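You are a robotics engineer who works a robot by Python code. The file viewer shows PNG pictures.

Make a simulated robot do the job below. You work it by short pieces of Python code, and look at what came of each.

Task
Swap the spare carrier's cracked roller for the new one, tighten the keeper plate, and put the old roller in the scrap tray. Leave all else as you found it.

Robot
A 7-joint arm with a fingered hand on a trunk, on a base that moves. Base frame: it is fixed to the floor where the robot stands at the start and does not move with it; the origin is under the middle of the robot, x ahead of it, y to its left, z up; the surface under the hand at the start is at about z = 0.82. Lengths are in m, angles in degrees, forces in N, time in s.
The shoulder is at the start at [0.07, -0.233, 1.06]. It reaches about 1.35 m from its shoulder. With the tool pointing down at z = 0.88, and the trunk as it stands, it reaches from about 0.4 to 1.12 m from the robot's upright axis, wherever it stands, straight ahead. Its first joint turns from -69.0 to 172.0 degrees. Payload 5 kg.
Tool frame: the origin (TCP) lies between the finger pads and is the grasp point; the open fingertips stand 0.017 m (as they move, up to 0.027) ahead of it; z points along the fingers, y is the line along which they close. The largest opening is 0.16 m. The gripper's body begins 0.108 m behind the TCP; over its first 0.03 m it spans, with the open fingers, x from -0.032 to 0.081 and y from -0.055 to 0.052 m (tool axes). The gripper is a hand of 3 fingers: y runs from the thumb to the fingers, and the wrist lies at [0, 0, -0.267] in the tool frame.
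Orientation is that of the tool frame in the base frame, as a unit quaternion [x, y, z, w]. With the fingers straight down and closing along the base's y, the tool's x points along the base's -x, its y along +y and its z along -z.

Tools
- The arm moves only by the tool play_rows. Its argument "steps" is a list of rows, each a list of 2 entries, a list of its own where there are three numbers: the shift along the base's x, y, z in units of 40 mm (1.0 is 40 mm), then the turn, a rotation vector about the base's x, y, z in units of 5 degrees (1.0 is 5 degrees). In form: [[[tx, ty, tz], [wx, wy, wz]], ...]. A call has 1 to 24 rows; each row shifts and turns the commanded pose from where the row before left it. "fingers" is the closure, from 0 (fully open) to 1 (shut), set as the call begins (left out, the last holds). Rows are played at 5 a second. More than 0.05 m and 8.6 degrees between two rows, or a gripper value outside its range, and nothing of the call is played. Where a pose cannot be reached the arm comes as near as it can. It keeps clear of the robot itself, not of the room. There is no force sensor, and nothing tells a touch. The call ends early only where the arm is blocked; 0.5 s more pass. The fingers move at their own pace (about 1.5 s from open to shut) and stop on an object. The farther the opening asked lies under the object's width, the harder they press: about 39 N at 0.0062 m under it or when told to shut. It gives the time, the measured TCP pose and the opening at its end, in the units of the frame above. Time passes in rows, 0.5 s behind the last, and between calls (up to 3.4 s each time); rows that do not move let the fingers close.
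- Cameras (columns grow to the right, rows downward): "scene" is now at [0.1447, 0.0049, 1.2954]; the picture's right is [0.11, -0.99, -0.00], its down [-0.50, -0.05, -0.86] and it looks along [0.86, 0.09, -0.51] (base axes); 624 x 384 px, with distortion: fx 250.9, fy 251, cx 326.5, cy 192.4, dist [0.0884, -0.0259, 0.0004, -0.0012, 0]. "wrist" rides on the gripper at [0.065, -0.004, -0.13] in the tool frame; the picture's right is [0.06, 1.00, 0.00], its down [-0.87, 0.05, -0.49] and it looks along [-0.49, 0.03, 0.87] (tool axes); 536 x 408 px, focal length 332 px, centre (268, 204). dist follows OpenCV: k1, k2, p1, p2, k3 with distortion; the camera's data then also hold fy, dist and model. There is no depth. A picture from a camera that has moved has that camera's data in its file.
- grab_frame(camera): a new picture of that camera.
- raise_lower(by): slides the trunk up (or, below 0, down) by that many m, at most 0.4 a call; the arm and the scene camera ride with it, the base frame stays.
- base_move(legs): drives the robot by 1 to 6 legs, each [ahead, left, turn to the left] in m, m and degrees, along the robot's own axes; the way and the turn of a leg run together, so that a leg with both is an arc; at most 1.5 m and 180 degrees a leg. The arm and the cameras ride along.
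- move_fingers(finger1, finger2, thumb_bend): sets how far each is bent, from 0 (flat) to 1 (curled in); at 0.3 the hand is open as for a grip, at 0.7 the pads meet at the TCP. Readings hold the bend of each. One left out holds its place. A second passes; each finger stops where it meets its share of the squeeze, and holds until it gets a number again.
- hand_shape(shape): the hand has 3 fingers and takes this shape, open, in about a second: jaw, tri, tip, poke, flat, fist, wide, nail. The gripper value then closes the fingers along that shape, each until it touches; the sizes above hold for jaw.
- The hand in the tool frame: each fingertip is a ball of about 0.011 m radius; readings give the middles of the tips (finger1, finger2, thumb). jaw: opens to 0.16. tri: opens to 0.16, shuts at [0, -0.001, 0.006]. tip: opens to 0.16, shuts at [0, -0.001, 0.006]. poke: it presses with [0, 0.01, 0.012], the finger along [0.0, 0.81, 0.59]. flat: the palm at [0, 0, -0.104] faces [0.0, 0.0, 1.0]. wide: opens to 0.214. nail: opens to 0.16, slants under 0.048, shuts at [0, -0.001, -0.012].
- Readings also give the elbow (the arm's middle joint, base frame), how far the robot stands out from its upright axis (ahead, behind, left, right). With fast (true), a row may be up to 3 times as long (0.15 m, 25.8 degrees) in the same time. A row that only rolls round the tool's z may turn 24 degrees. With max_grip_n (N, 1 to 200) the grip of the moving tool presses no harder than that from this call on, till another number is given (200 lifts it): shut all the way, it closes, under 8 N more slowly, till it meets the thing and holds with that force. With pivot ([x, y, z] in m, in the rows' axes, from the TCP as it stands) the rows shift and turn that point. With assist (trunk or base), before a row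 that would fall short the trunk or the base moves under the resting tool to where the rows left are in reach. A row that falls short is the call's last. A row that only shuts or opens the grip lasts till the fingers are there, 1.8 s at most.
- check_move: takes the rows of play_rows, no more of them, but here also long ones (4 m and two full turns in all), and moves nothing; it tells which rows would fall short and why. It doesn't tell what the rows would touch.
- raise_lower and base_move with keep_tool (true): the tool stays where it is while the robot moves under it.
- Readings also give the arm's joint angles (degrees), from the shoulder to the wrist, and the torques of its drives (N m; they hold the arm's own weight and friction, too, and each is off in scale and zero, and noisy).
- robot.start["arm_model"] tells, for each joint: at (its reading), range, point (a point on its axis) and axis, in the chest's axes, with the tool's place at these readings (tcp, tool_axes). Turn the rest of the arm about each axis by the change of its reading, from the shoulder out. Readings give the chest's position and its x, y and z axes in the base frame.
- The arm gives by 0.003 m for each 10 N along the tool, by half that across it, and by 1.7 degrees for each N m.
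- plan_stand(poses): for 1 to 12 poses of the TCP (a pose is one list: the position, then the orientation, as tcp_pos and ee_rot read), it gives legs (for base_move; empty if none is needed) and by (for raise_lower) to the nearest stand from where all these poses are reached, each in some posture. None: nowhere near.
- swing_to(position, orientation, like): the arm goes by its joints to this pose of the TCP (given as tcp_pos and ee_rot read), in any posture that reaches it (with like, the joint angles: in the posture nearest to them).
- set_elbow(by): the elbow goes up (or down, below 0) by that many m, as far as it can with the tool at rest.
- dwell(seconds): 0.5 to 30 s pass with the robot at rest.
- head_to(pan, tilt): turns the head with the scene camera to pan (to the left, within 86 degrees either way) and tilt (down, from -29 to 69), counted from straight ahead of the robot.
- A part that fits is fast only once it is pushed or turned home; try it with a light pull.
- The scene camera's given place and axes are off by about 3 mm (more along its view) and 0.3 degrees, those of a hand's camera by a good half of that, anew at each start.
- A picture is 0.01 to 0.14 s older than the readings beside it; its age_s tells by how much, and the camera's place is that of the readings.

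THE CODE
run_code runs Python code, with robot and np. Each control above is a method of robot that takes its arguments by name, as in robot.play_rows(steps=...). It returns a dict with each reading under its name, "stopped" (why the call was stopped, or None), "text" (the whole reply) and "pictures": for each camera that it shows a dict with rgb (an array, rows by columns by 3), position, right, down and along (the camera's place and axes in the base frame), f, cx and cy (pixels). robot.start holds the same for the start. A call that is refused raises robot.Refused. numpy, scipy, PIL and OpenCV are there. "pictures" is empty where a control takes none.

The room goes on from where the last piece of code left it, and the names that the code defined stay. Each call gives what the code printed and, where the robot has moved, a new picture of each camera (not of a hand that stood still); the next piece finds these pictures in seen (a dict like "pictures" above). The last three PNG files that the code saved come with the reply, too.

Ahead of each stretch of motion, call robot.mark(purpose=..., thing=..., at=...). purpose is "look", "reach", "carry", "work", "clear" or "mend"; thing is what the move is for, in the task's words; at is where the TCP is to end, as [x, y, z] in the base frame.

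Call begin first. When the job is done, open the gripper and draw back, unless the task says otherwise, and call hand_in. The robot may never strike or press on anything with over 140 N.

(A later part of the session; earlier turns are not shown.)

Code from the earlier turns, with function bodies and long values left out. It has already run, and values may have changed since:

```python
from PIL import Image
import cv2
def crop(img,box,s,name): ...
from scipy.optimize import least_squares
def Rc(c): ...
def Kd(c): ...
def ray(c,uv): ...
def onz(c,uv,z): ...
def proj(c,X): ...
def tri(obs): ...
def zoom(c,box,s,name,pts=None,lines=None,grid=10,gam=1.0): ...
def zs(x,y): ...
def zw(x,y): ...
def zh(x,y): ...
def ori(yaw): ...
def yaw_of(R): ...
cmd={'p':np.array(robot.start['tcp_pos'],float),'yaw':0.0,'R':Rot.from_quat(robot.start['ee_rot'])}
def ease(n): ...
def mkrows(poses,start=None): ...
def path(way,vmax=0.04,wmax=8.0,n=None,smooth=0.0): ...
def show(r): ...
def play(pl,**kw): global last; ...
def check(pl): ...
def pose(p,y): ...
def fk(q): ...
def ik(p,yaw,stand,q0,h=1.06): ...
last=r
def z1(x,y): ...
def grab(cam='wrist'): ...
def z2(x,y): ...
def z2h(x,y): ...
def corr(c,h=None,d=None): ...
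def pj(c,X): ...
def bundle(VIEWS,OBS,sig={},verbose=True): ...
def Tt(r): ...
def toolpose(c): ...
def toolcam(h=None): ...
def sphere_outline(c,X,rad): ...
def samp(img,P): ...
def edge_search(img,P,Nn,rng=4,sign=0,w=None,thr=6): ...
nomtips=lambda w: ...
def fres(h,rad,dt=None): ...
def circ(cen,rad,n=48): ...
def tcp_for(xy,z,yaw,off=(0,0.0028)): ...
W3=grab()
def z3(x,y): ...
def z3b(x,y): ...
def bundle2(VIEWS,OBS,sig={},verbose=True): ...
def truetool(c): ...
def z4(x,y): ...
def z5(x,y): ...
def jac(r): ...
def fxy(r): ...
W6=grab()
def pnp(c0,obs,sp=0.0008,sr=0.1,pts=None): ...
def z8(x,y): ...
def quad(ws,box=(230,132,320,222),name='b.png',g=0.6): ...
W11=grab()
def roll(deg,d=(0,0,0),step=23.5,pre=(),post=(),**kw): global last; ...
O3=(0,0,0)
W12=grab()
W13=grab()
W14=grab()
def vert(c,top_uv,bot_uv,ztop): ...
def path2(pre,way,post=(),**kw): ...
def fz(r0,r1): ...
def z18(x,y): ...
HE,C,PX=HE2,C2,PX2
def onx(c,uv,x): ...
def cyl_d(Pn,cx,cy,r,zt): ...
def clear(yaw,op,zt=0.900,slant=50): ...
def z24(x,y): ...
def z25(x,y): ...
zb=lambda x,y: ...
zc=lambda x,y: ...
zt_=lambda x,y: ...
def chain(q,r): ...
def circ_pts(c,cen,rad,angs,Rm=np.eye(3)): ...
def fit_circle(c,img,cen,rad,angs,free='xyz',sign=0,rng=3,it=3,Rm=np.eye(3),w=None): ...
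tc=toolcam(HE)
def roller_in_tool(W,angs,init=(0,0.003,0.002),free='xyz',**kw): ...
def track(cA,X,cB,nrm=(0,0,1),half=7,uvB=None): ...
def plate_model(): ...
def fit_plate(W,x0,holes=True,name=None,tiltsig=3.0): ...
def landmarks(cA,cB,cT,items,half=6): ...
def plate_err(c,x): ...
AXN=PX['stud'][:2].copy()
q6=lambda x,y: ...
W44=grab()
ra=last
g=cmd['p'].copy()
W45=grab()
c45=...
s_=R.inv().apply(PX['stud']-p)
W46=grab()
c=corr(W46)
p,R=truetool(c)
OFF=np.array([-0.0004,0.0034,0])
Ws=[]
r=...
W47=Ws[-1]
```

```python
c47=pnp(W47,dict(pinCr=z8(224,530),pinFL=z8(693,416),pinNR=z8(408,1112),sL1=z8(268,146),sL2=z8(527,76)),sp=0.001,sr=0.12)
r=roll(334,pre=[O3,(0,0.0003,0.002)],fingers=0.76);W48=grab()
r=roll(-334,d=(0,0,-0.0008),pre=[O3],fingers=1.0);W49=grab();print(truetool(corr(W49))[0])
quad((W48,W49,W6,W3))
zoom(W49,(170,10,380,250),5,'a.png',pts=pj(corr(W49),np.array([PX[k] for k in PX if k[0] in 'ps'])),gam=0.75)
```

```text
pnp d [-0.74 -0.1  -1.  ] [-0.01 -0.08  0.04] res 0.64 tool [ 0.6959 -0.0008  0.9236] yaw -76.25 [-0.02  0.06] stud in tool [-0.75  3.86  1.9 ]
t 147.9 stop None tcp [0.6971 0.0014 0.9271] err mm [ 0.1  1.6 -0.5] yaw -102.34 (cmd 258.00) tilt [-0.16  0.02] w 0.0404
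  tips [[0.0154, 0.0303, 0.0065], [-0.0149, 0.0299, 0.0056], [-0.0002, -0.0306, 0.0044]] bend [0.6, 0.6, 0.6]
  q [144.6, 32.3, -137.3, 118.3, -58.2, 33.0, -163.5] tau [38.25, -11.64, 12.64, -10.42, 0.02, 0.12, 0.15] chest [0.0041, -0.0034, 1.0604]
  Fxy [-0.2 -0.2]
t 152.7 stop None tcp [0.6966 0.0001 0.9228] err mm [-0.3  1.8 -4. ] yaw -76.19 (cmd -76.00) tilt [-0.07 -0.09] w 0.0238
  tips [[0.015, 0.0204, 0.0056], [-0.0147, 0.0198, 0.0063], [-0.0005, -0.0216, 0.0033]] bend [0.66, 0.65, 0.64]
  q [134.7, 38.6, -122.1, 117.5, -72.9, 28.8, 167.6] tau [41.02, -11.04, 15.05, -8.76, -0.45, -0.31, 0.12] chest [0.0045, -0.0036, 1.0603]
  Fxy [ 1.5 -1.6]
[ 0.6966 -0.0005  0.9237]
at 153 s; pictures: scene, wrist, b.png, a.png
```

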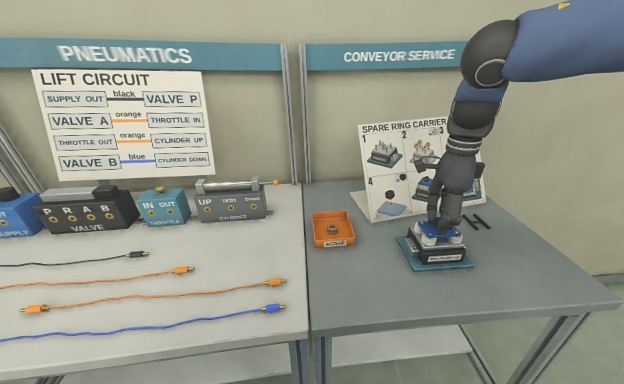

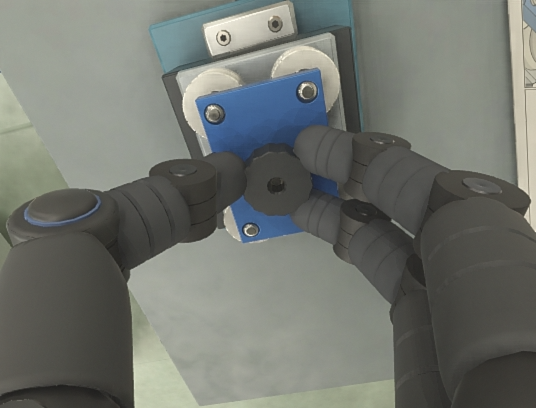

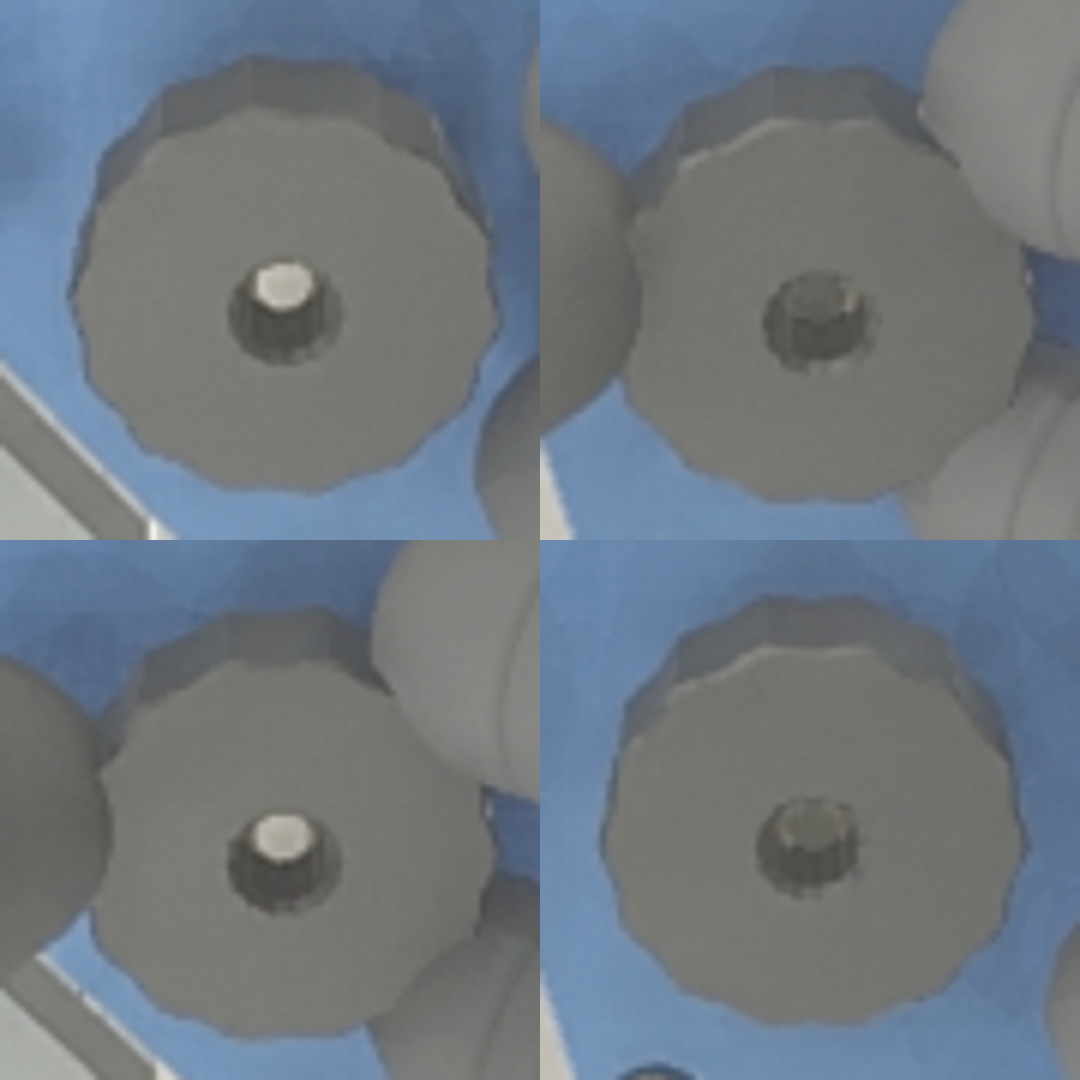

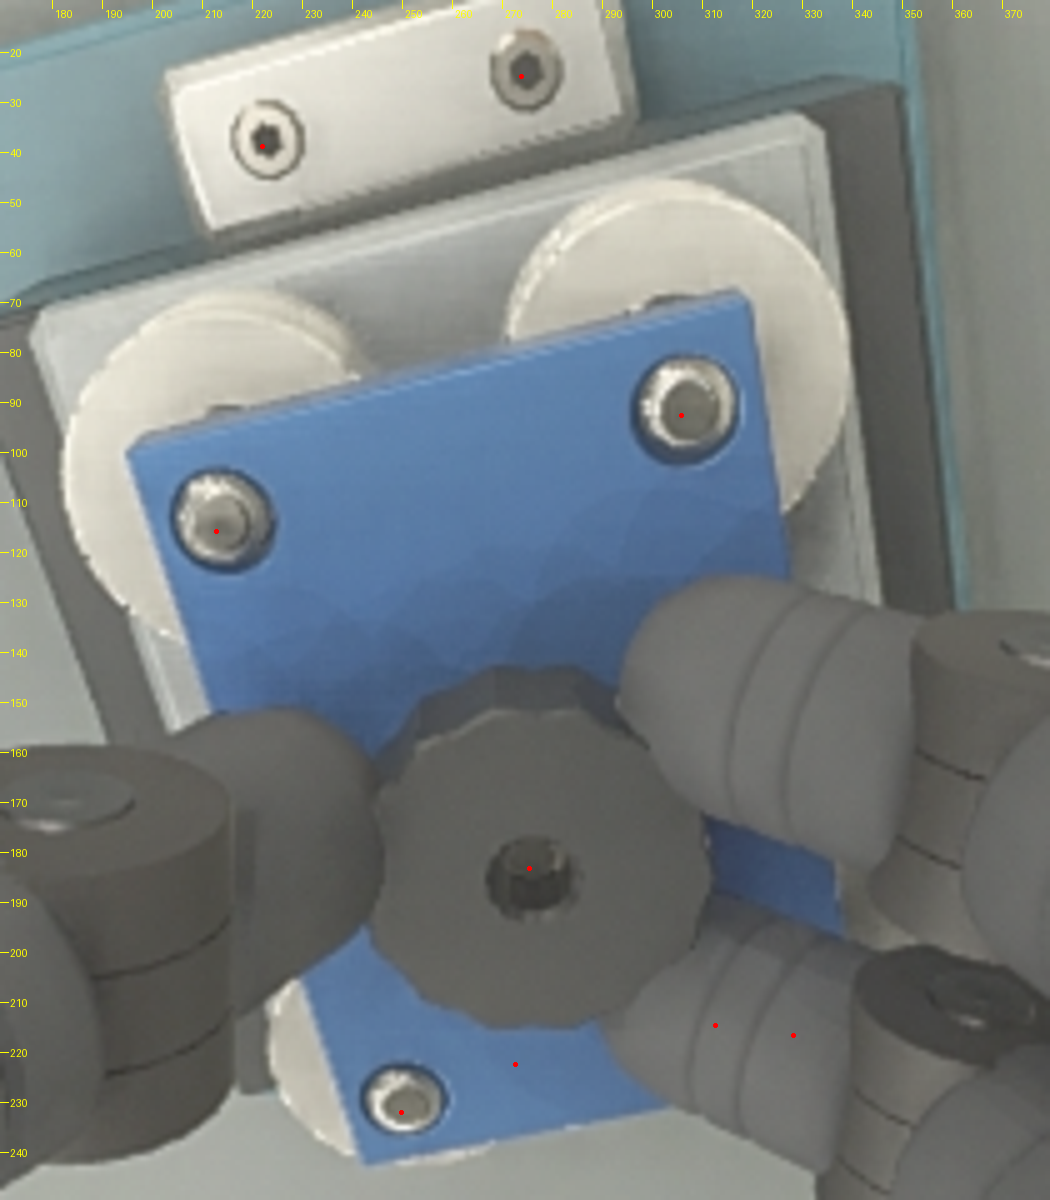

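```python
r=roll(334,pre=[O3,(0,0,0.0005)],fingers=0.76);W50=grab();Ws=[]
r=roll(-60,pre=[O3],fingers=1.0,step=15);Ws.append(grab())
for k in range(2):
    if abs(r['joint torques'][6]-0.15)>0.2: break
    r=roll(-40,step=15);Ws.append(grab())
quad([W50]+Ws)
```

```text
t 158.1 stop None tcp [0.6984 0.0004 0.9246] err mm [ 1.4  0.6 -2.7] yaw -102.02 (cmd 258.00) tilt [-0.23  0.11] w 0.039
  tips [[0.0146, 0.0295, 0.0074], [-0.0147, 0.03, 0.0054], [0.0002, -0.0314, 0.0055]] bend [0.6, 0.61, 0.6]
  q [144.5, 32.4, -137.2, 118.2, -58.4, 33.0, -164.0] tau [38.22, -11.78, 12.59, -10.18, -0.06, 0.04, 0.24] chest [0.0045, -0.0025, 1.0587]
  Fxy [ 0.1 -0.4]
t 160.7 stop None tcp [0.7005 0.0024 0.9234] err mm [ 0.9  0.3 -3.9] yaw -162.39 (cmd 198.00) tilt [-0.17  0.32] w 0.0222
  tips [[0.0138, 0.0192, 0.0057], [-0.0146, 0.0202, 0.0051], [0.0001, -0.0205, 0.0038]] bend [0.66, 0.65, 0.64]
  q [137.0, 37.2, -125.9, 117.3, -69.3, 29.8, -105.9] tau [43.46, -11.15, 17.19, -10.97, 0.47, -0.47, 0.16] chest [0.0055, -0.002, 1.0599]
  Fxy [2.  1.3]
t 162.3 stop None tcp [0.7008 0.0024 0.9234] err mm [-1.1  0.7 -3.9] yaw 157.99 (cmd 158.00) tilt [-0.32  0.18] w 0.0221
  tips [[0.0138, 0.0192, 0.0057], [-0.0152, 0.0201, 0.0057], [0.0001, -0.0205, 0.0038]] bend [0.66, 0.65, 0.64]
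  q [134.8, 38.2, -122.8, 116.8, -72.3, 29.1, -67.0] tau [45.63, -12.21, 18.34, -10.89, -0.41, 0.2, 0.13] chest [0.0059, -0.0019, 1.0601]
  Fxy [-0.5 -1.5]
t 163.5 stop None tcp [0.7031 0.0005 0.9245] err mm [-0.4  0.5 -2.8] yaw 117.99 (cmd 118.00) tilt [-0.16 -0.04] w 0.0222
  tips [[0.0138, 0.0192, 0.0057], [-0.0158, 0.0214, 0.0067], [0.0001, -0.0205, 0.0038]] bend [0.66, 0.65, 0.65]
  q [133.4, 39.0, -120.5, 116.6, -74.5, 28.4, -27.5] tau [46.43, -12.07, 18.88, -11.06, 0.31, 0.02, 0.16] chest [0.0057, -0.0016, 1.0592]
  Fxy [0.2 0.7]
at 163 s; pictures: scene, wrist, b.png
```

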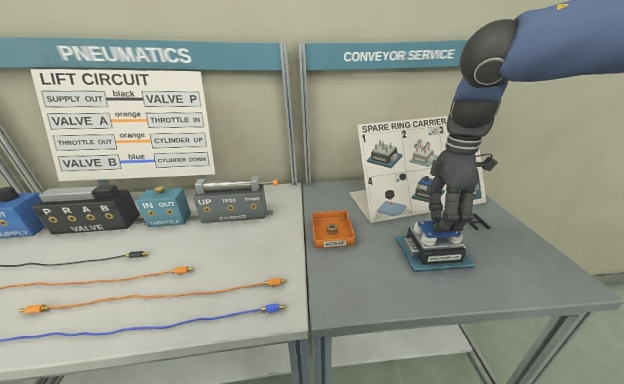

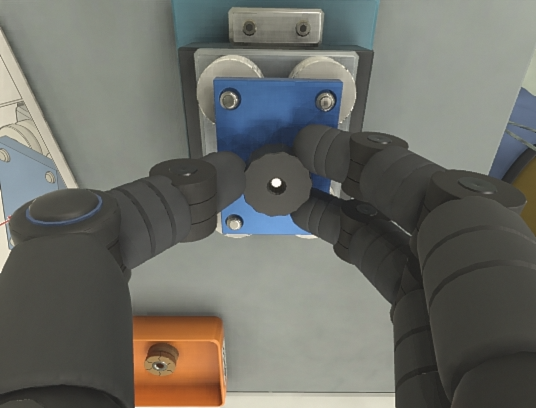

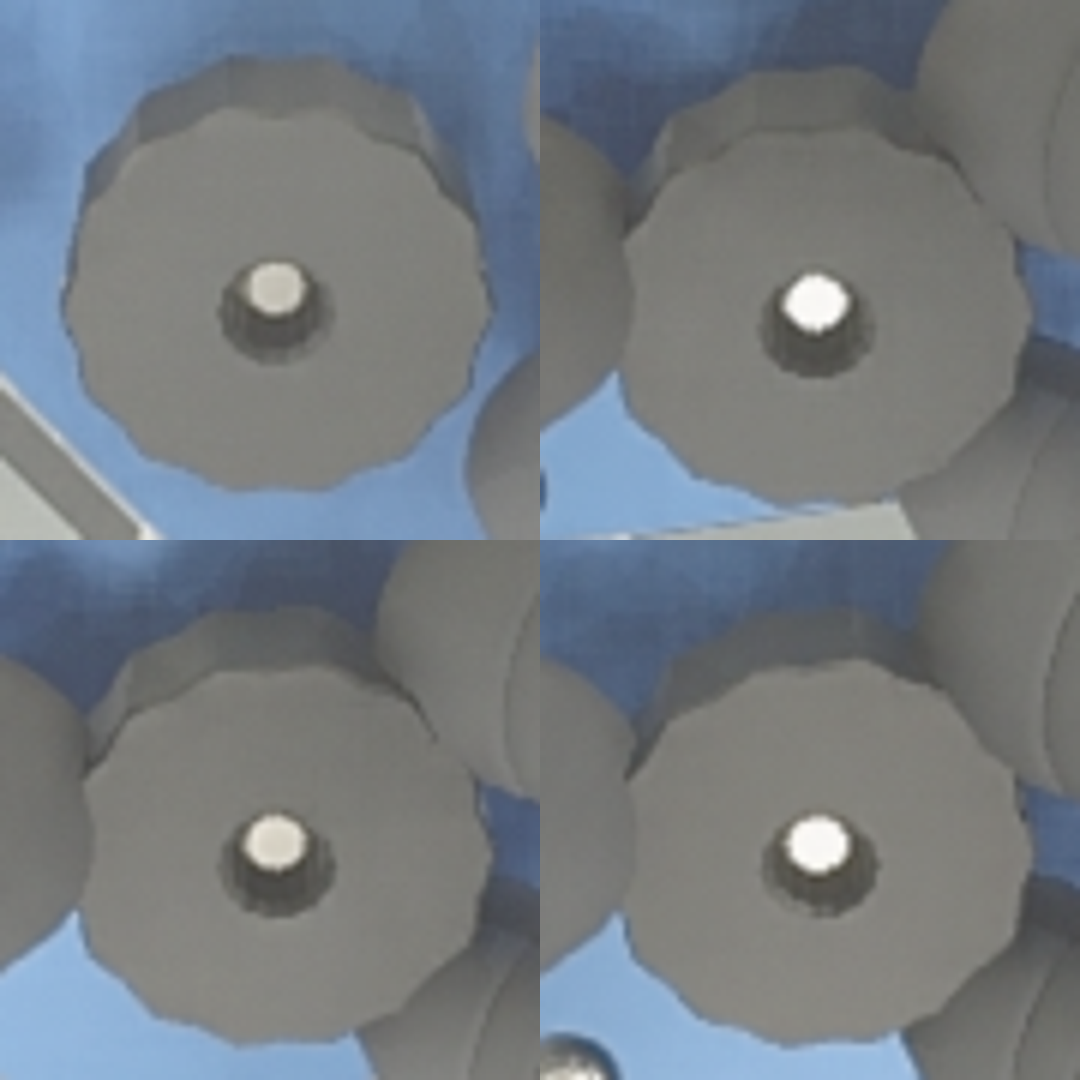

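```python
Ws=[Ws[-1]]
r=roll(-35,d=(0,0,-0.0025),step=15);Ws.append(grab())
for k in range(4):
    if abs(r['joint torques'][6]-0.15)>0.17: break
    r=roll(-35,step=15);Ws.append(grab())
quad(Ws)
```

```text
t 164.6 stop None tcp [ 0.7029 -0.0024  0.923 ] err mm [-0.7 -0.3 -1.8] yaw 82.94 (cmd 83.00) tilt [-0.01 -0.16] w 0.0222
  tips [[0.0138, 0.0192, 0.0057], [-0.0158, 0.0214, 0.0067], [0.0001, -0.0205, 0.0038]] bend [0.66, 0.65, 0.65]
  q [134.3, 38.5, -122.0, 116.6, -73.5, 28.7, 7.6] tau [41.88, -11.12, 17.15, -11.49, 1.07, -0.88, 0.44] chest [0.0056, -0.0028, 1.0589]
  Fxy [3.5 3.1]
at 165 s; pictures: scene, wrist, b.png
```

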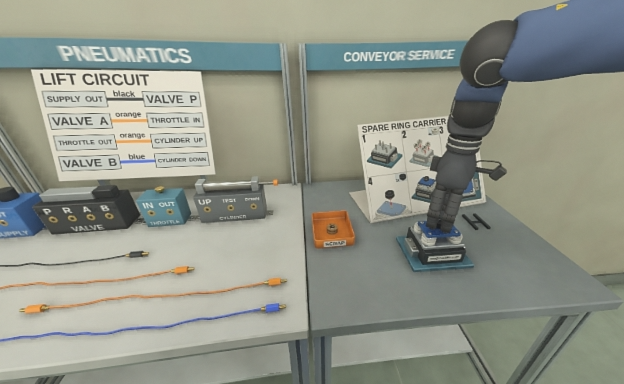

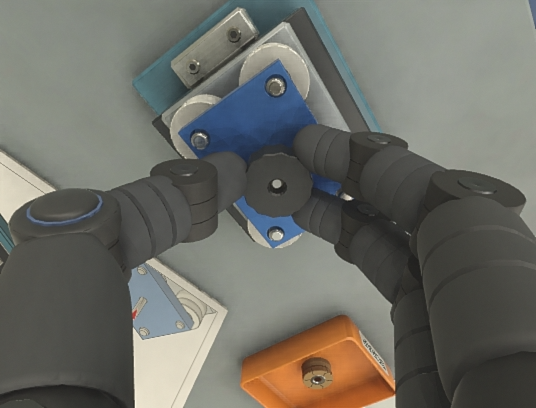

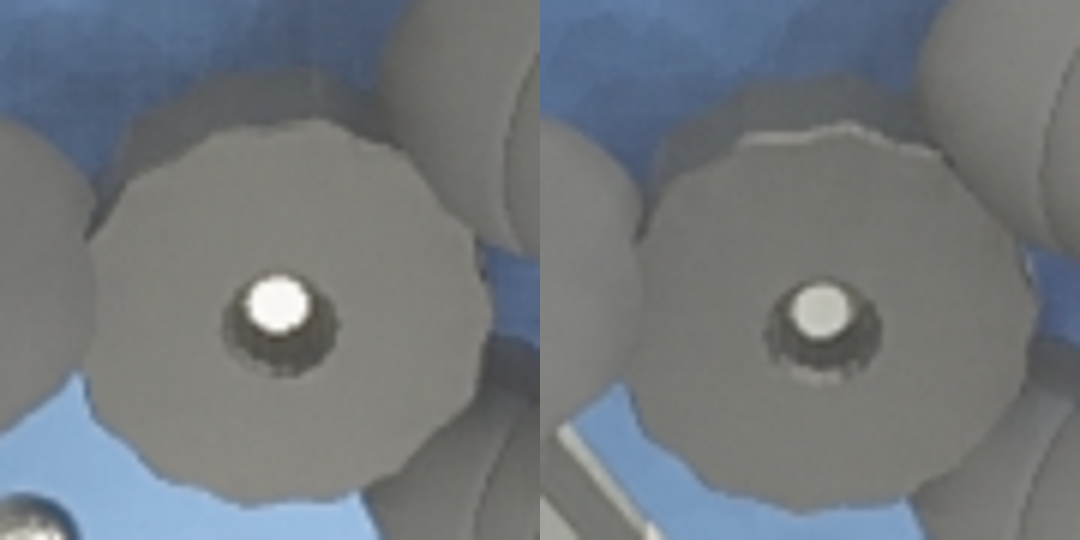

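```python
def knurl(W):
    """phase of the 14 lobes of the nut's top edge in the hand frame (deg), from its far rim"""
    img=W['rgb'].astype(float);cen=onz(tc,(276.3,186.3),-0.001)
    ang=np.r_[np.arange(152,236,1.5)]
    A,Nn=circ_pts(tc,cen,0.015,ang);E,ok=edge_search(img,A,Nn,rng=4,w=[-0.3,0.2,1.0],thr=4)
    Xp=np.array([onz(tc,e,-0.001) for e in E[ok]])-cen;a=np.arctan2(Xp[:,1],Xp[:,0]);rr=np.hypot(Xp[:,0],Xp[:,1])
    M=np.c_[np.ones_like(a),np.cos(a),np.sin(a),np.cos(14*a),np.sin(14*a)]
    s=least_squares(lambda k:(M@k-rr)*1e3,np.linalg.lstsq(M,rr,rcond=None)[0],loss='soft_l1',f_scale=.1,x_scale=1e-3);k=s.x
    return round(np.degrees(np.arctan2(k[4],k[3]))/14,1),round(np.hypot(k[3],k[4])*1e3,2)
Ws=Ws[-2:];r=roll(-12,d=(-0.0004,-0.0004,0),step=6);Ws.append(grab())
print([knurl(w) for w in Ws]);quad(Ws)
```

```text
t 165.2 stop None tcp [ 0.7009 -0.0018  0.924 ] err mm [-2.1  1.4 -0.8] yaw 71.36 (cmd 71.00) tilt [-0.32  0.05] w 0.0222
  tips [[0.0138, 0.0192, 0.0057], [-0.0158, 0.0214, 0.0067], [0.0001, -0.0205, 0.0038]] bend [0.66, 0.65, 0.65]
  q [134.0, 38.8, -121.6, 116.7, -73.8, 28.7, 19.0] tau [42.38, -13.07, 18.11, -10.98, 1.31, -1.1, 0.31] chest [0.0055, -0.0029, 1.0591]
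  Fxy [4.4 3.8]
[(np.float64(6.3), np.float64(0.3)), (np.float64(1.8), np.float64(0.29)), (np.float64(1.7), np.float64(0.31))]
at 165 s; pictures: scene, wrist, b.png
```

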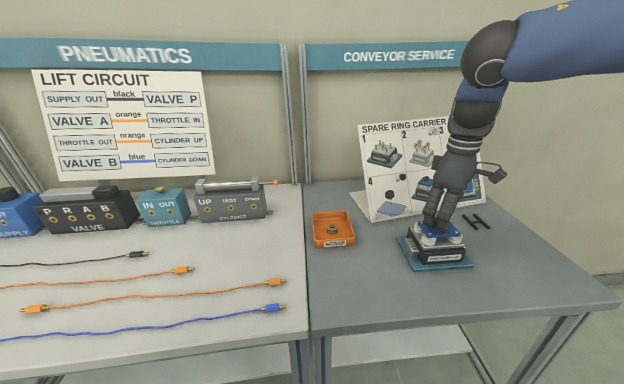

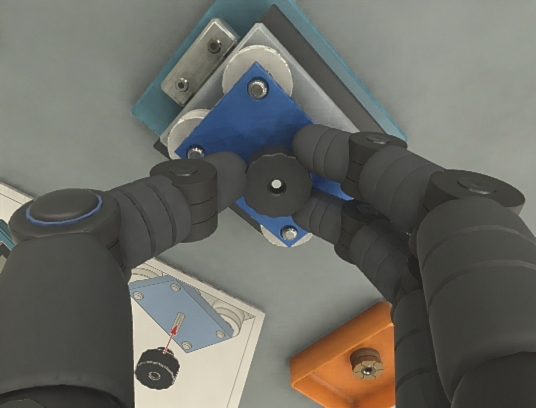

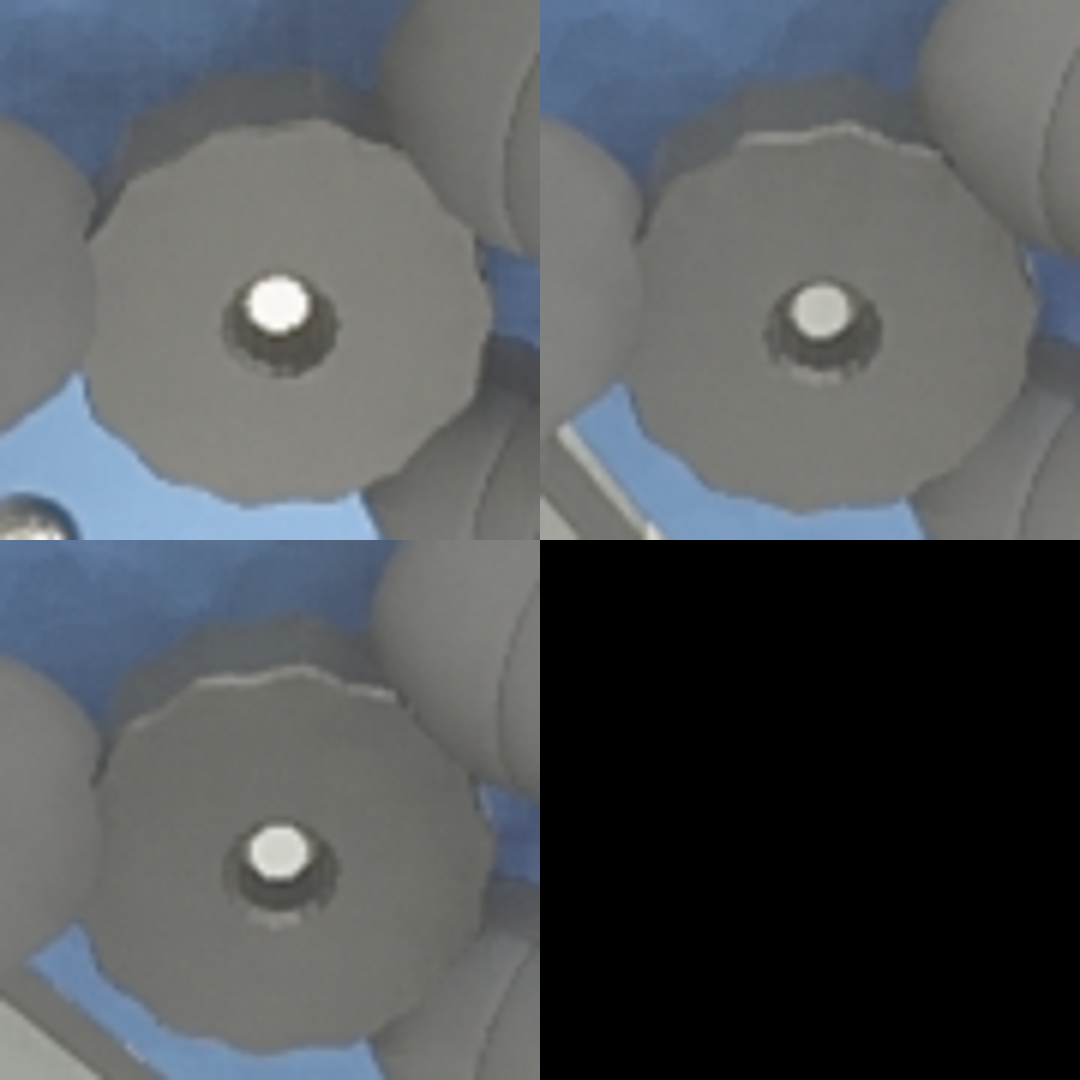

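```python
Ws=[Ws[-1]];ph=[knurl(Ws[0])[0]]
for k in range(4):
    r=roll(-15,d=(-0.0008,-0.0007,0) if k==0 else O3,step=7.5);Ws.append(grab());ph.append(knurl(Ws[-1])[0])
    dp=(ph[-1]-ph[-2]+18)%25.714-18;print('   knurl',ph[-1],'slip',round(dp,1))
    if abs(dp)>4 or r['joint torques'][6]>0.7: break
quad(Ws)
```

```text
t 166.0 stop None tcp [ 0.7007 -0.0035  0.9236] err mm [-1.   1.1 -1.2] yaw 56.31 (cmd 56.00) tilt [-0.05 -0.16] w 0.0219
  tips [[0.0143, 0.0182, 0.0063], [-0.0147, 0.022, 0.006], [0.0001, -0.0205, 0.0038]] bend [0.67, 0.65, 0.65]
  q [133.1, 39.4, -120.1, 116.9, -75.1, 28.1, 34.0] tau [42.01, -11.7, 17.11, -10.42, 0.32, -0.5, 0.48] chest [0.0057, -0.0026, 1.0591]
  Fxy [2.1 0.8]
   knurl -2.6 slip -4.3
at 166 s; pictures: scene, wrist, b.png
```

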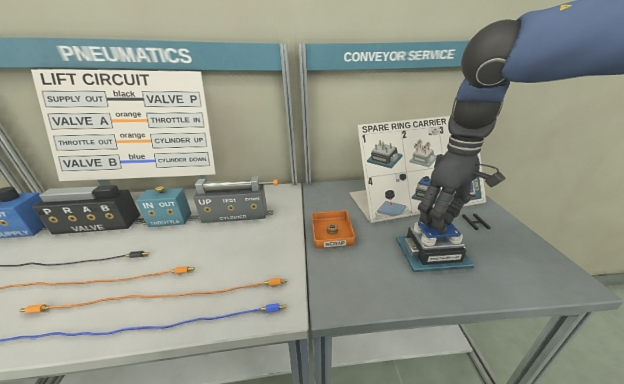

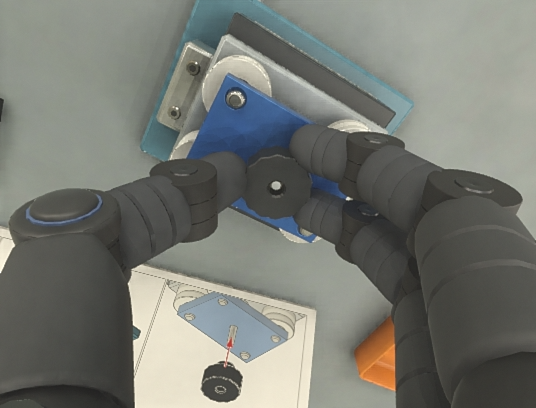

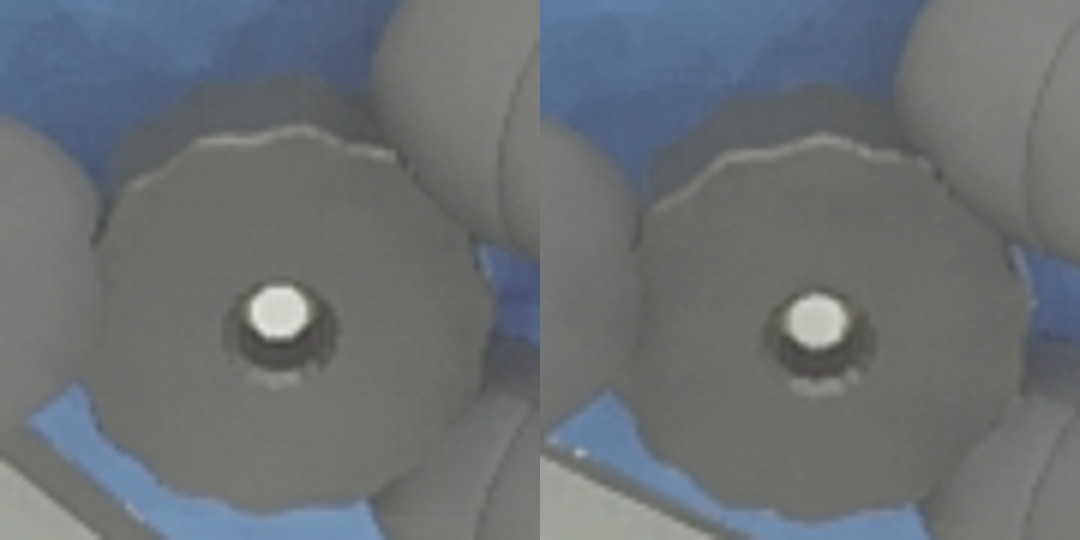

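```python
Ws=[Ws[-1]];ph=[knurl(Ws[0])[0]]
for k in range(3):
    r=roll(-15,step=7.5);Ws.append(grab());ph.append(knurl(Ws[-1])[0])
    dp=(ph[-1]-ph[-2]+20)%25.714-20;print('   knurl',knurl(Ws[-1]),'slip',round(dp,1))
    if abs(dp)>10 or r['joint torques'][6]>0.9: break
quad(Ws)
```

```text
t 166.8 stop None tcp [ 0.7001 -0.0055  0.9238] err mm [-0.9 -0.3 -1. ] yaw 41.58 (cmd 41.00) tilt [ 0.08 -0.21] w 0.0215
  tips [[0.0147, 0.0164, 0.0059], [-0.0147, 0.022, 0.006], [0.0001, -0.0205, 0.0038]] bend [0.67, 0.64, 0.65]
  q [135.5, 38.4, -123.6, 117.3, -72.1, 29.0, 49.4] tau [40.71, -11.25, 16.07, -11.35, 0.88, -1.1, 0.63] chest [0.0052, -0.0026, 1.0591]
  Fxy [4.3 2.5]
   knurl (np.float64(-8.7), np.float64(0.11)) slip -6.1
t 167.8 stop None tcp [ 0.6982 -0.005   0.9229] err mm [-2.   0.6 -1.9] yaw 26.35 (cmd 26.00) tilt [-0.25  0.06] w 0.0211
  tips [[0.0156, 0.0159, 0.0055], [-0.0151, 0.0229, 0.0066], [0.0001, -0.0205, 0.0038]] bend [0.68, 0.64, 0.65]
  q [134.4, 39.1, -121.9, 117.3, -73.4, 28.8, 64.3] tau [40.74, -11.28, 15.0, -13.53, 0.3, -2.66, 0.57] chest [0.0046, -0.0017, 1.0599]
  Fxy [10.2  0.8]
Traceback (most recent call last):
  File "code86", line 3, in <module>
    r=roll(-15,step=7.5);Ws.append(grab());ph.append(knurl(Ws[-1])[0])
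                                                     ~~~~~^^^^^^^^
  File "code84", line 6, in knurl
    Xp=np.array([onz(tc,e,-0.001) for e in E[ok]])-cen;a=np.arctan2(Xp[:,1],Xp[:,0]);rr=np.hypot(Xp[:,0],Xp[:,1])
       ~~~~~~~~~~~~~~~~~~~~~~~~~~~~~~~~~~~~~~~~~~~^~~~
ValueError: operands could not be broadcast together with shapes (0,) (3,)
at 168 s; pictures: scene, wrist
```

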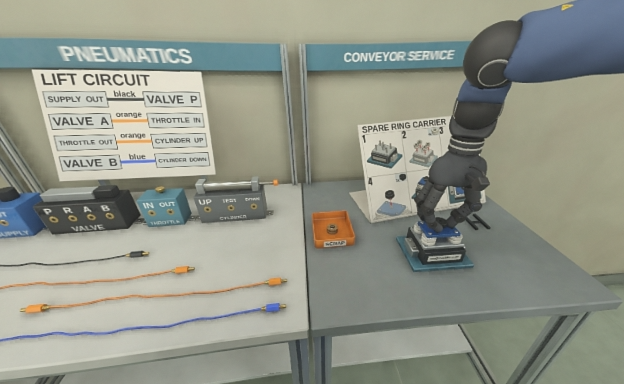

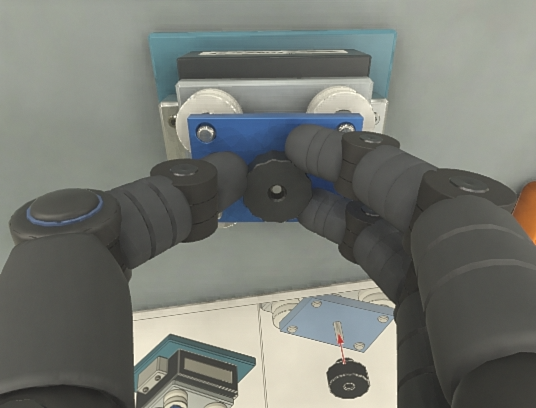

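```python
def rect(W,z=-0.001,cen=None,s=16,R=0.019):
    g=np.linspace(-R,R,540);yy,xx=np.meshgrid(g,-g)
    P_=pj(tc,np.c_[xx.ravel()+cen[0],yy.ravel()+cen[1],np.full(xx.size,z)]).reshape(540,540,2).astype(np.float32)
    im=cv2.remap(W['rgb'],P_[...,0],P_[...,1],cv2.INTER_CUBIC);return (255*np.clip(im/140.,0,1)**0.8).astype(np.uint8)
ims=[rect(w,cen=(-0.0017,0.0037)) for w in Ws]
o=Image.new('RGB',(1080,1080));[o.paste(Image.fromarray(im),((i%2)*540,(i//2)*540)) for i,im in enumerate(ims)];o.save('a.png')
```

```text
at 168 s; pictures: a.png
```

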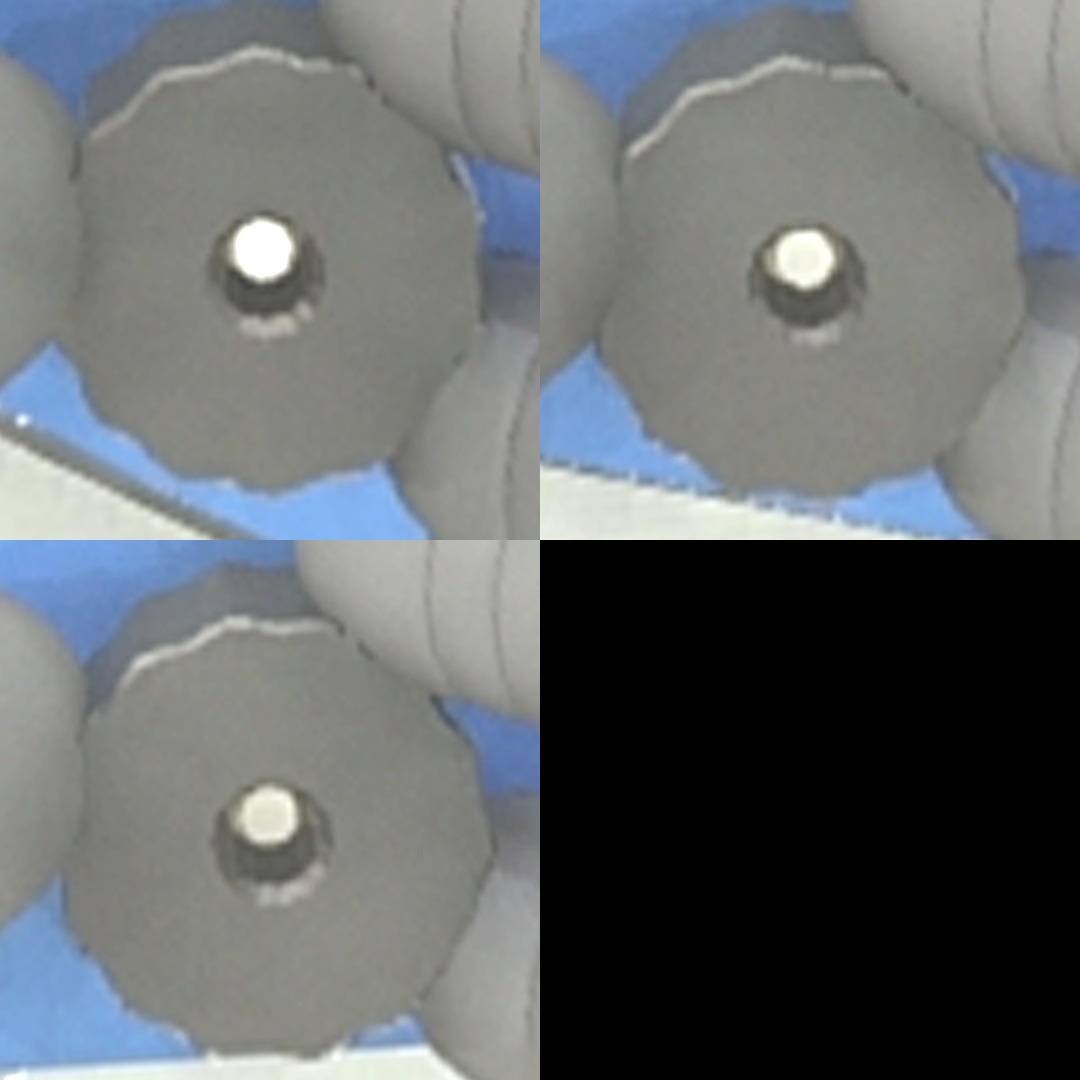

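```python
Ws=[Ws[-1]]
for k in range(2):
    r=roll(-15,step=7.5);Ws.append(grab())
    if r['joint torques'][6]>0.95 or np.linalg.norm(fxy(r))>22: break
def rq(Ws,name='a.png',cen=(-0.0025,0.0037)):
    ims=[rect(w,cen=cen) for w in Ws]
    o=Image.new('RGB',(1080,1080));[o.paste(Image.fromarray(im),((i%2)*540,(i//2)*540)) for i,im in enumerate(ims)];o.save(name)
rq(Ws)
```

```text
t 168.6 stop None tcp [ 0.6956 -0.0041  0.9238] err mm [-3.7  1.7 -1. ] yaw 11.59 (cmd 11.00) tilt [-0.23 -0.02] w 0.0209
  tips [[0.0162, 0.0144, 0.0048], [-0.0149, 0.025, 0.006], [0.0002, -0.0196, 0.0033]] bend [0.69, 0.63, 0.65]
  q [134.0, 39.3, -121.3, 117.6, -74.0, 28.6, 79.4] tau [42.63, -10.02, 15.96, -16.02, -0.09, -3.79, 0.58] chest [0.0043, -0.0014, 1.06]
  Fxy [14.5 -0.3]
t 169.3 stop None tcp [ 0.6926 -0.0032  0.9234] err mm [-5.9  2.5 -1.4] yaw -3.55 (cmd -4.00) tilt [-0.23  0.12] w 0.0201
  tips [[0.0149, 0.0102, 0.0033], [-0.0149, 0.025, 0.006], [0.0002, -0.0196, 0.0033]] bend [0.71, 0.63, 0.65]
  q [134.6, 39.2, -121.9, 117.9, -73.2, 28.8, 94.9] tau [42.53, -9.03, 13.45, -17.97, -1.05, -4.89, 0.08] chest [0.0033, -0.0029, 1.059]
  Fxy [18.7 -3. ]
at 169 s; pictures: scene, wrist, a.png
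```

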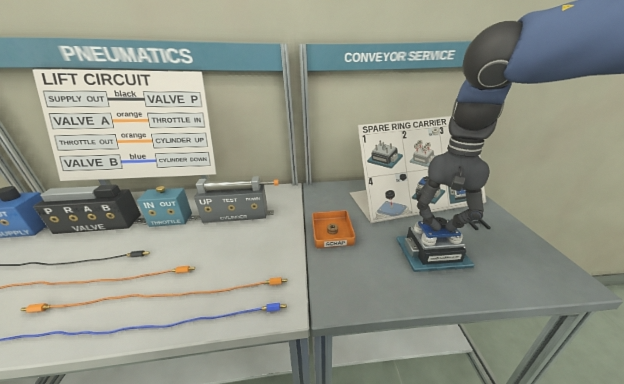

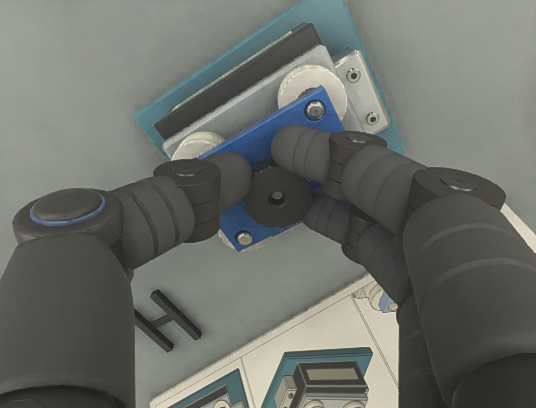

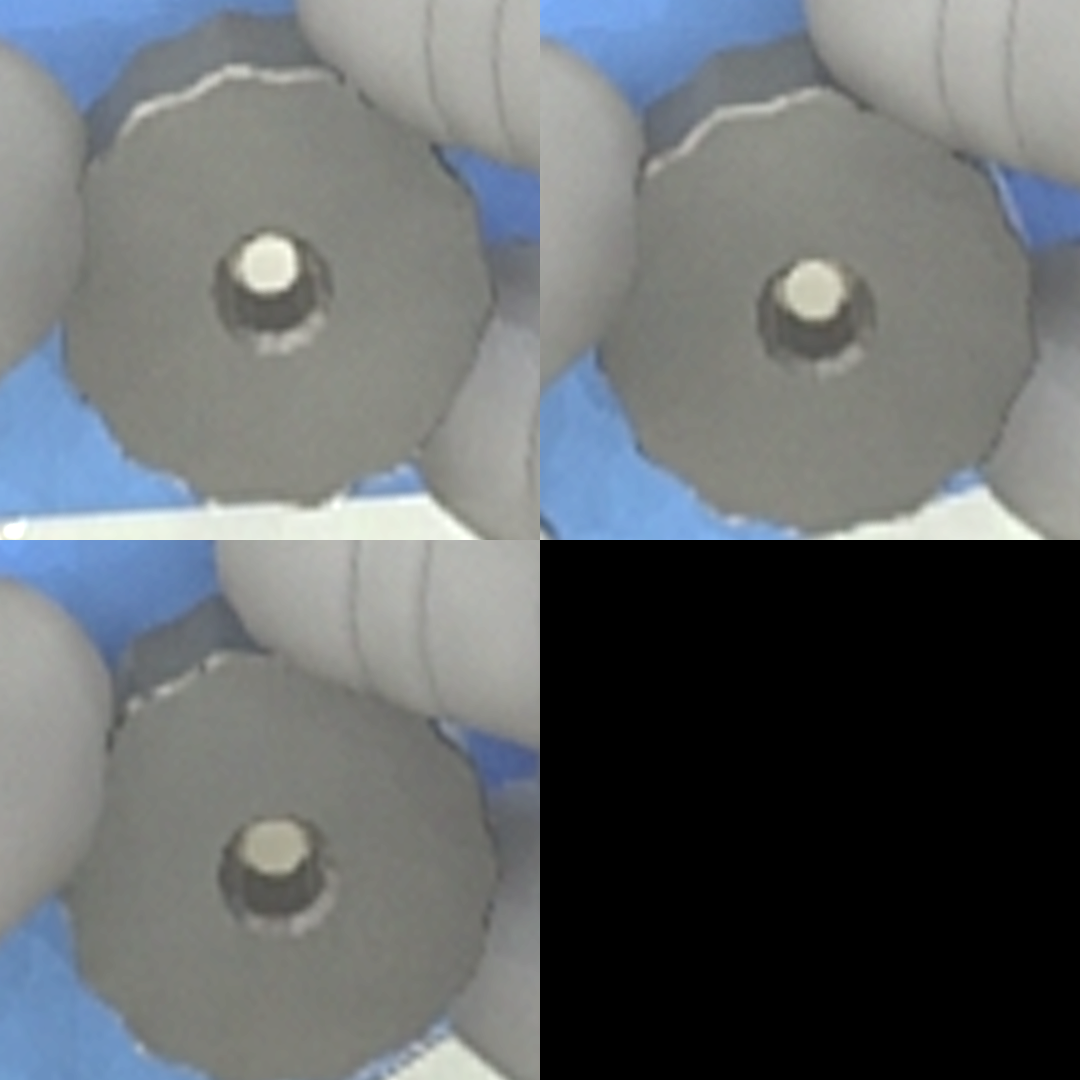

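```python
r=play([(cmd['p'],cmd['yaw']),(cmd['p']+[0.0003,0.0005,0.0015],cmd['yaw'])],fingers=0.76);print(fxy(r));Wa=grab()
print(truetool(corr(Wa))[0])
zoom(Wa,(150,40,400,280),4,'b.png',pts=pj(corr(Wa),np.array([PX[k] for k in PX if k[0] in 'ps'])),gam=0.75)
rq([Wa],cen=(0,0.0035))
```

```text
t 171.0 stop None tcp [ 0.6978 -0.0043  0.9252] err mm [-1.   0.9 -1.1] yaw -4.13 (cmd -4.00) tilt [-0.01 -0.23] w 0.0387
  tips [[0.0149, 0.0305, 0.0061], [-0.0155, 0.0303, 0.007], [0.0006, -0.0328, 0.0062]] bend [0.6, 0.6, 0.6]
  q [134.7, 38.9, -121.9, 117.3, -73.6, 28.9, 94.9] tau [39.66, -11.17, 14.07, -8.19, -0.25, 0.13, 0.15] chest [0.0046, -0.0033, 1.0595]
[-0.2 -1. ]
[ 0.6976 -0.0039  0.9265]
at 171 s; pictures: scene, wrist, b.png, a.png
```

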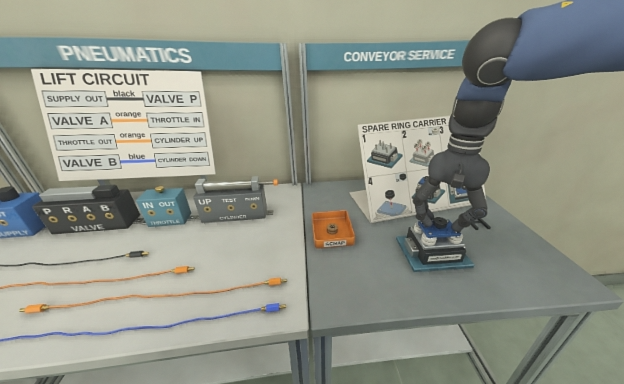

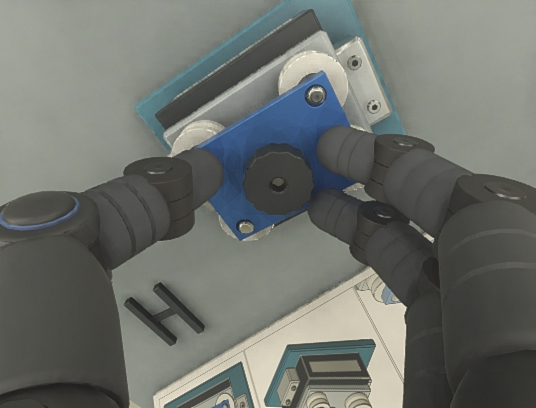

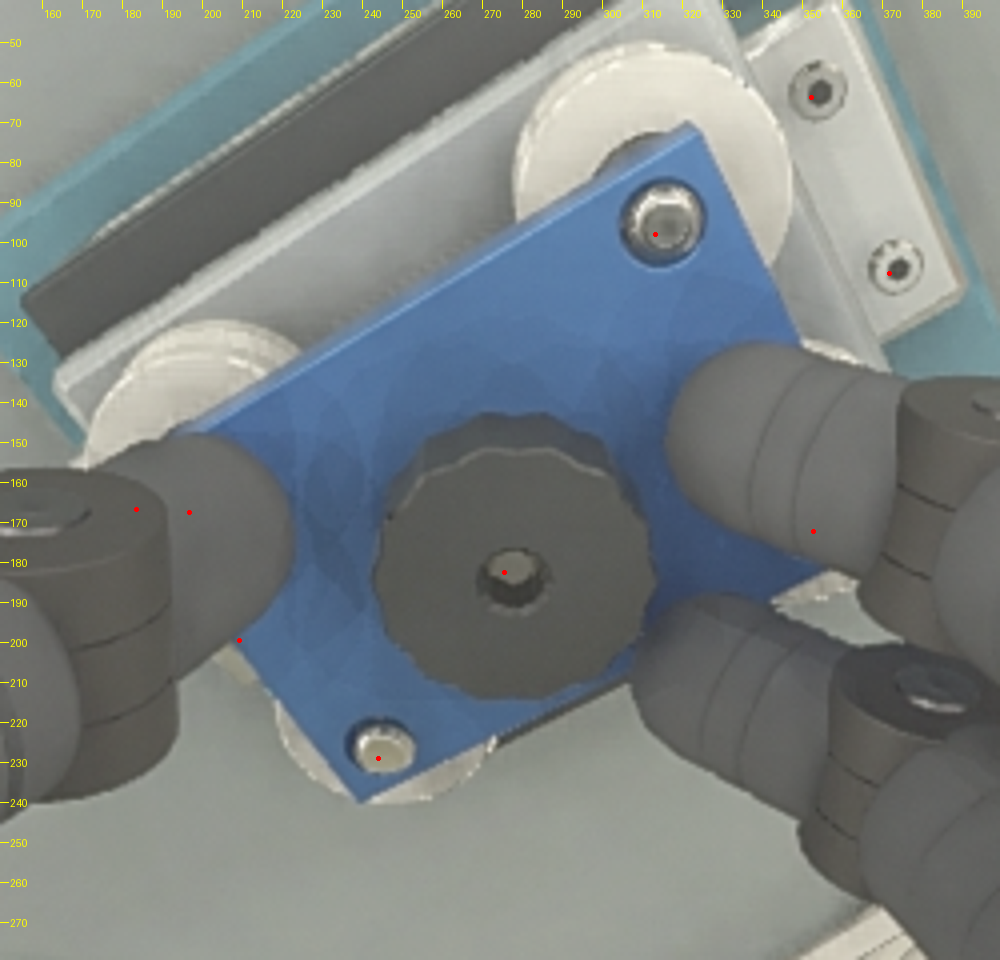

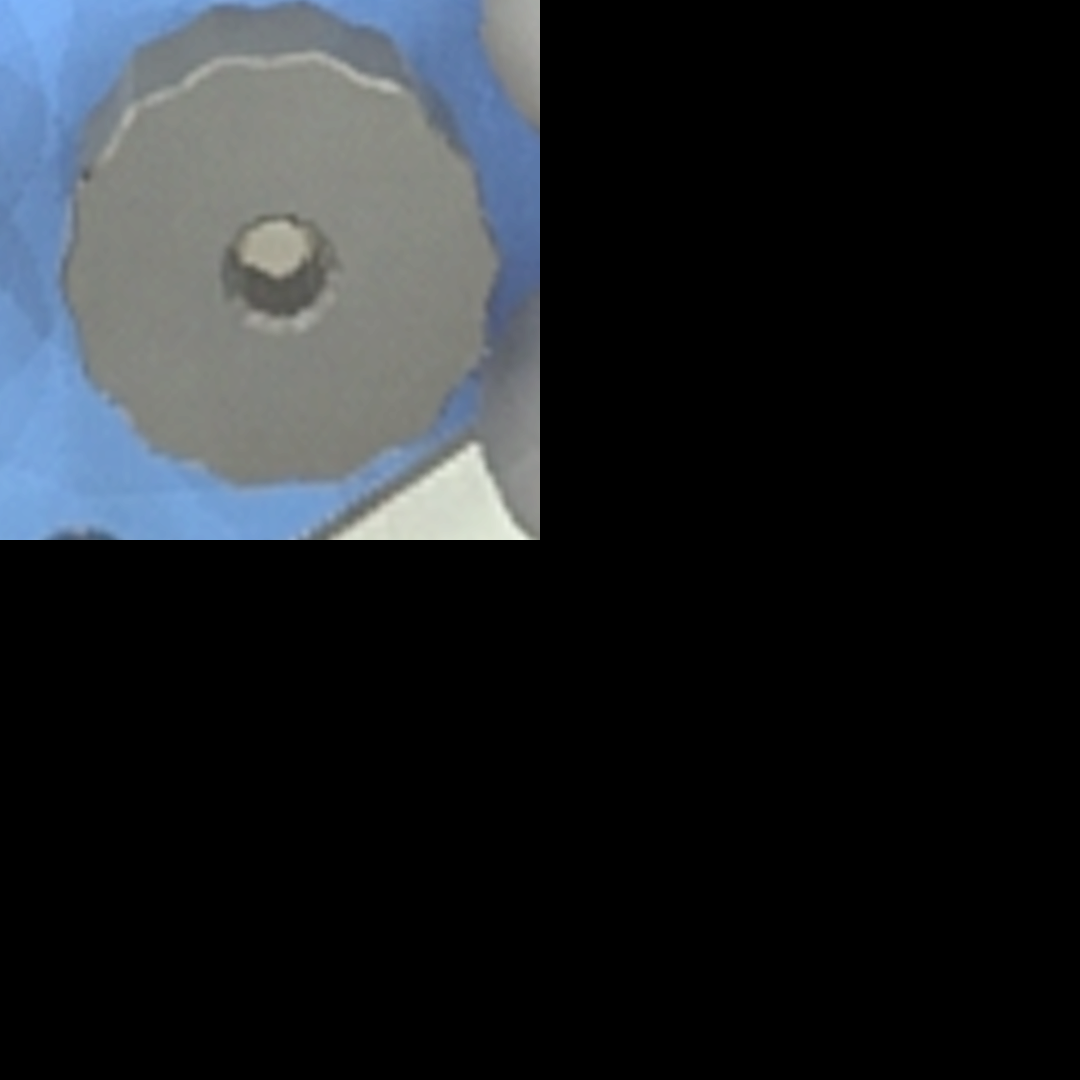

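```python
OFF=np.array([-0.0003,0.0037,0]);Ws=[Wa]
r=roll(-12,step=6,pre=[O3],d=(0.0003,0.0004,-0.0005),fingers=1.0);Ws.append(grab())
r=roll(-12,step=6);Ws.append(grab())
rq(Ws,cen=(-0.001,0.0037))
```

```text
t 172.7 stop None tcp [ 0.6962 -0.0038  0.924 ] err mm [-2.1  0.8 -1.8] yaw -16.10 (cmd -16.00) tilt [-0.16 -0.32] w 0.0232
  tips [[0.0152, 0.0191, 0.0055], [-0.0152, 0.023, 0.0059], [-0.0003, -0.0197, 0.0045]] bend [0.66, 0.64, 0.65]
  q [134.2, 38.9, -121.5, 117.5, -73.9, 28.7, 106.9] tau [41.64, -10.31, 15.42, -11.8, -0.35, -1.49, 0.32] chest [0.004, -0.0023, 1.0601]
  Fxy [ 5.9 -1.2]
t 173.5 stop None tcp [ 0.6946 -0.0023  0.9234] err mm [-3.   2.  -2.4] yaw -27.18 (cmd -28.00) tilt [-0.33  0.08] w 0.0227
  tips [[0.0142, 0.0168, 0.0054], [-0.0146, 0.0232, 0.0062], [0.0, -0.019, 0.0027]] bend [0.67, 0.64, 0.65]
  q [133.3, 39.6, -120.2, 117.6, -74.5, 28.4, 118.3] tau [42.91, -9.55, 15.45, -15.17, -0.98, -3.08, 0.53] chest [0.0036, -0.0023, 1.0601]
  Fxy [11.9 -3. ]
at 173 s; pictures: scene, wrist, a.png
```

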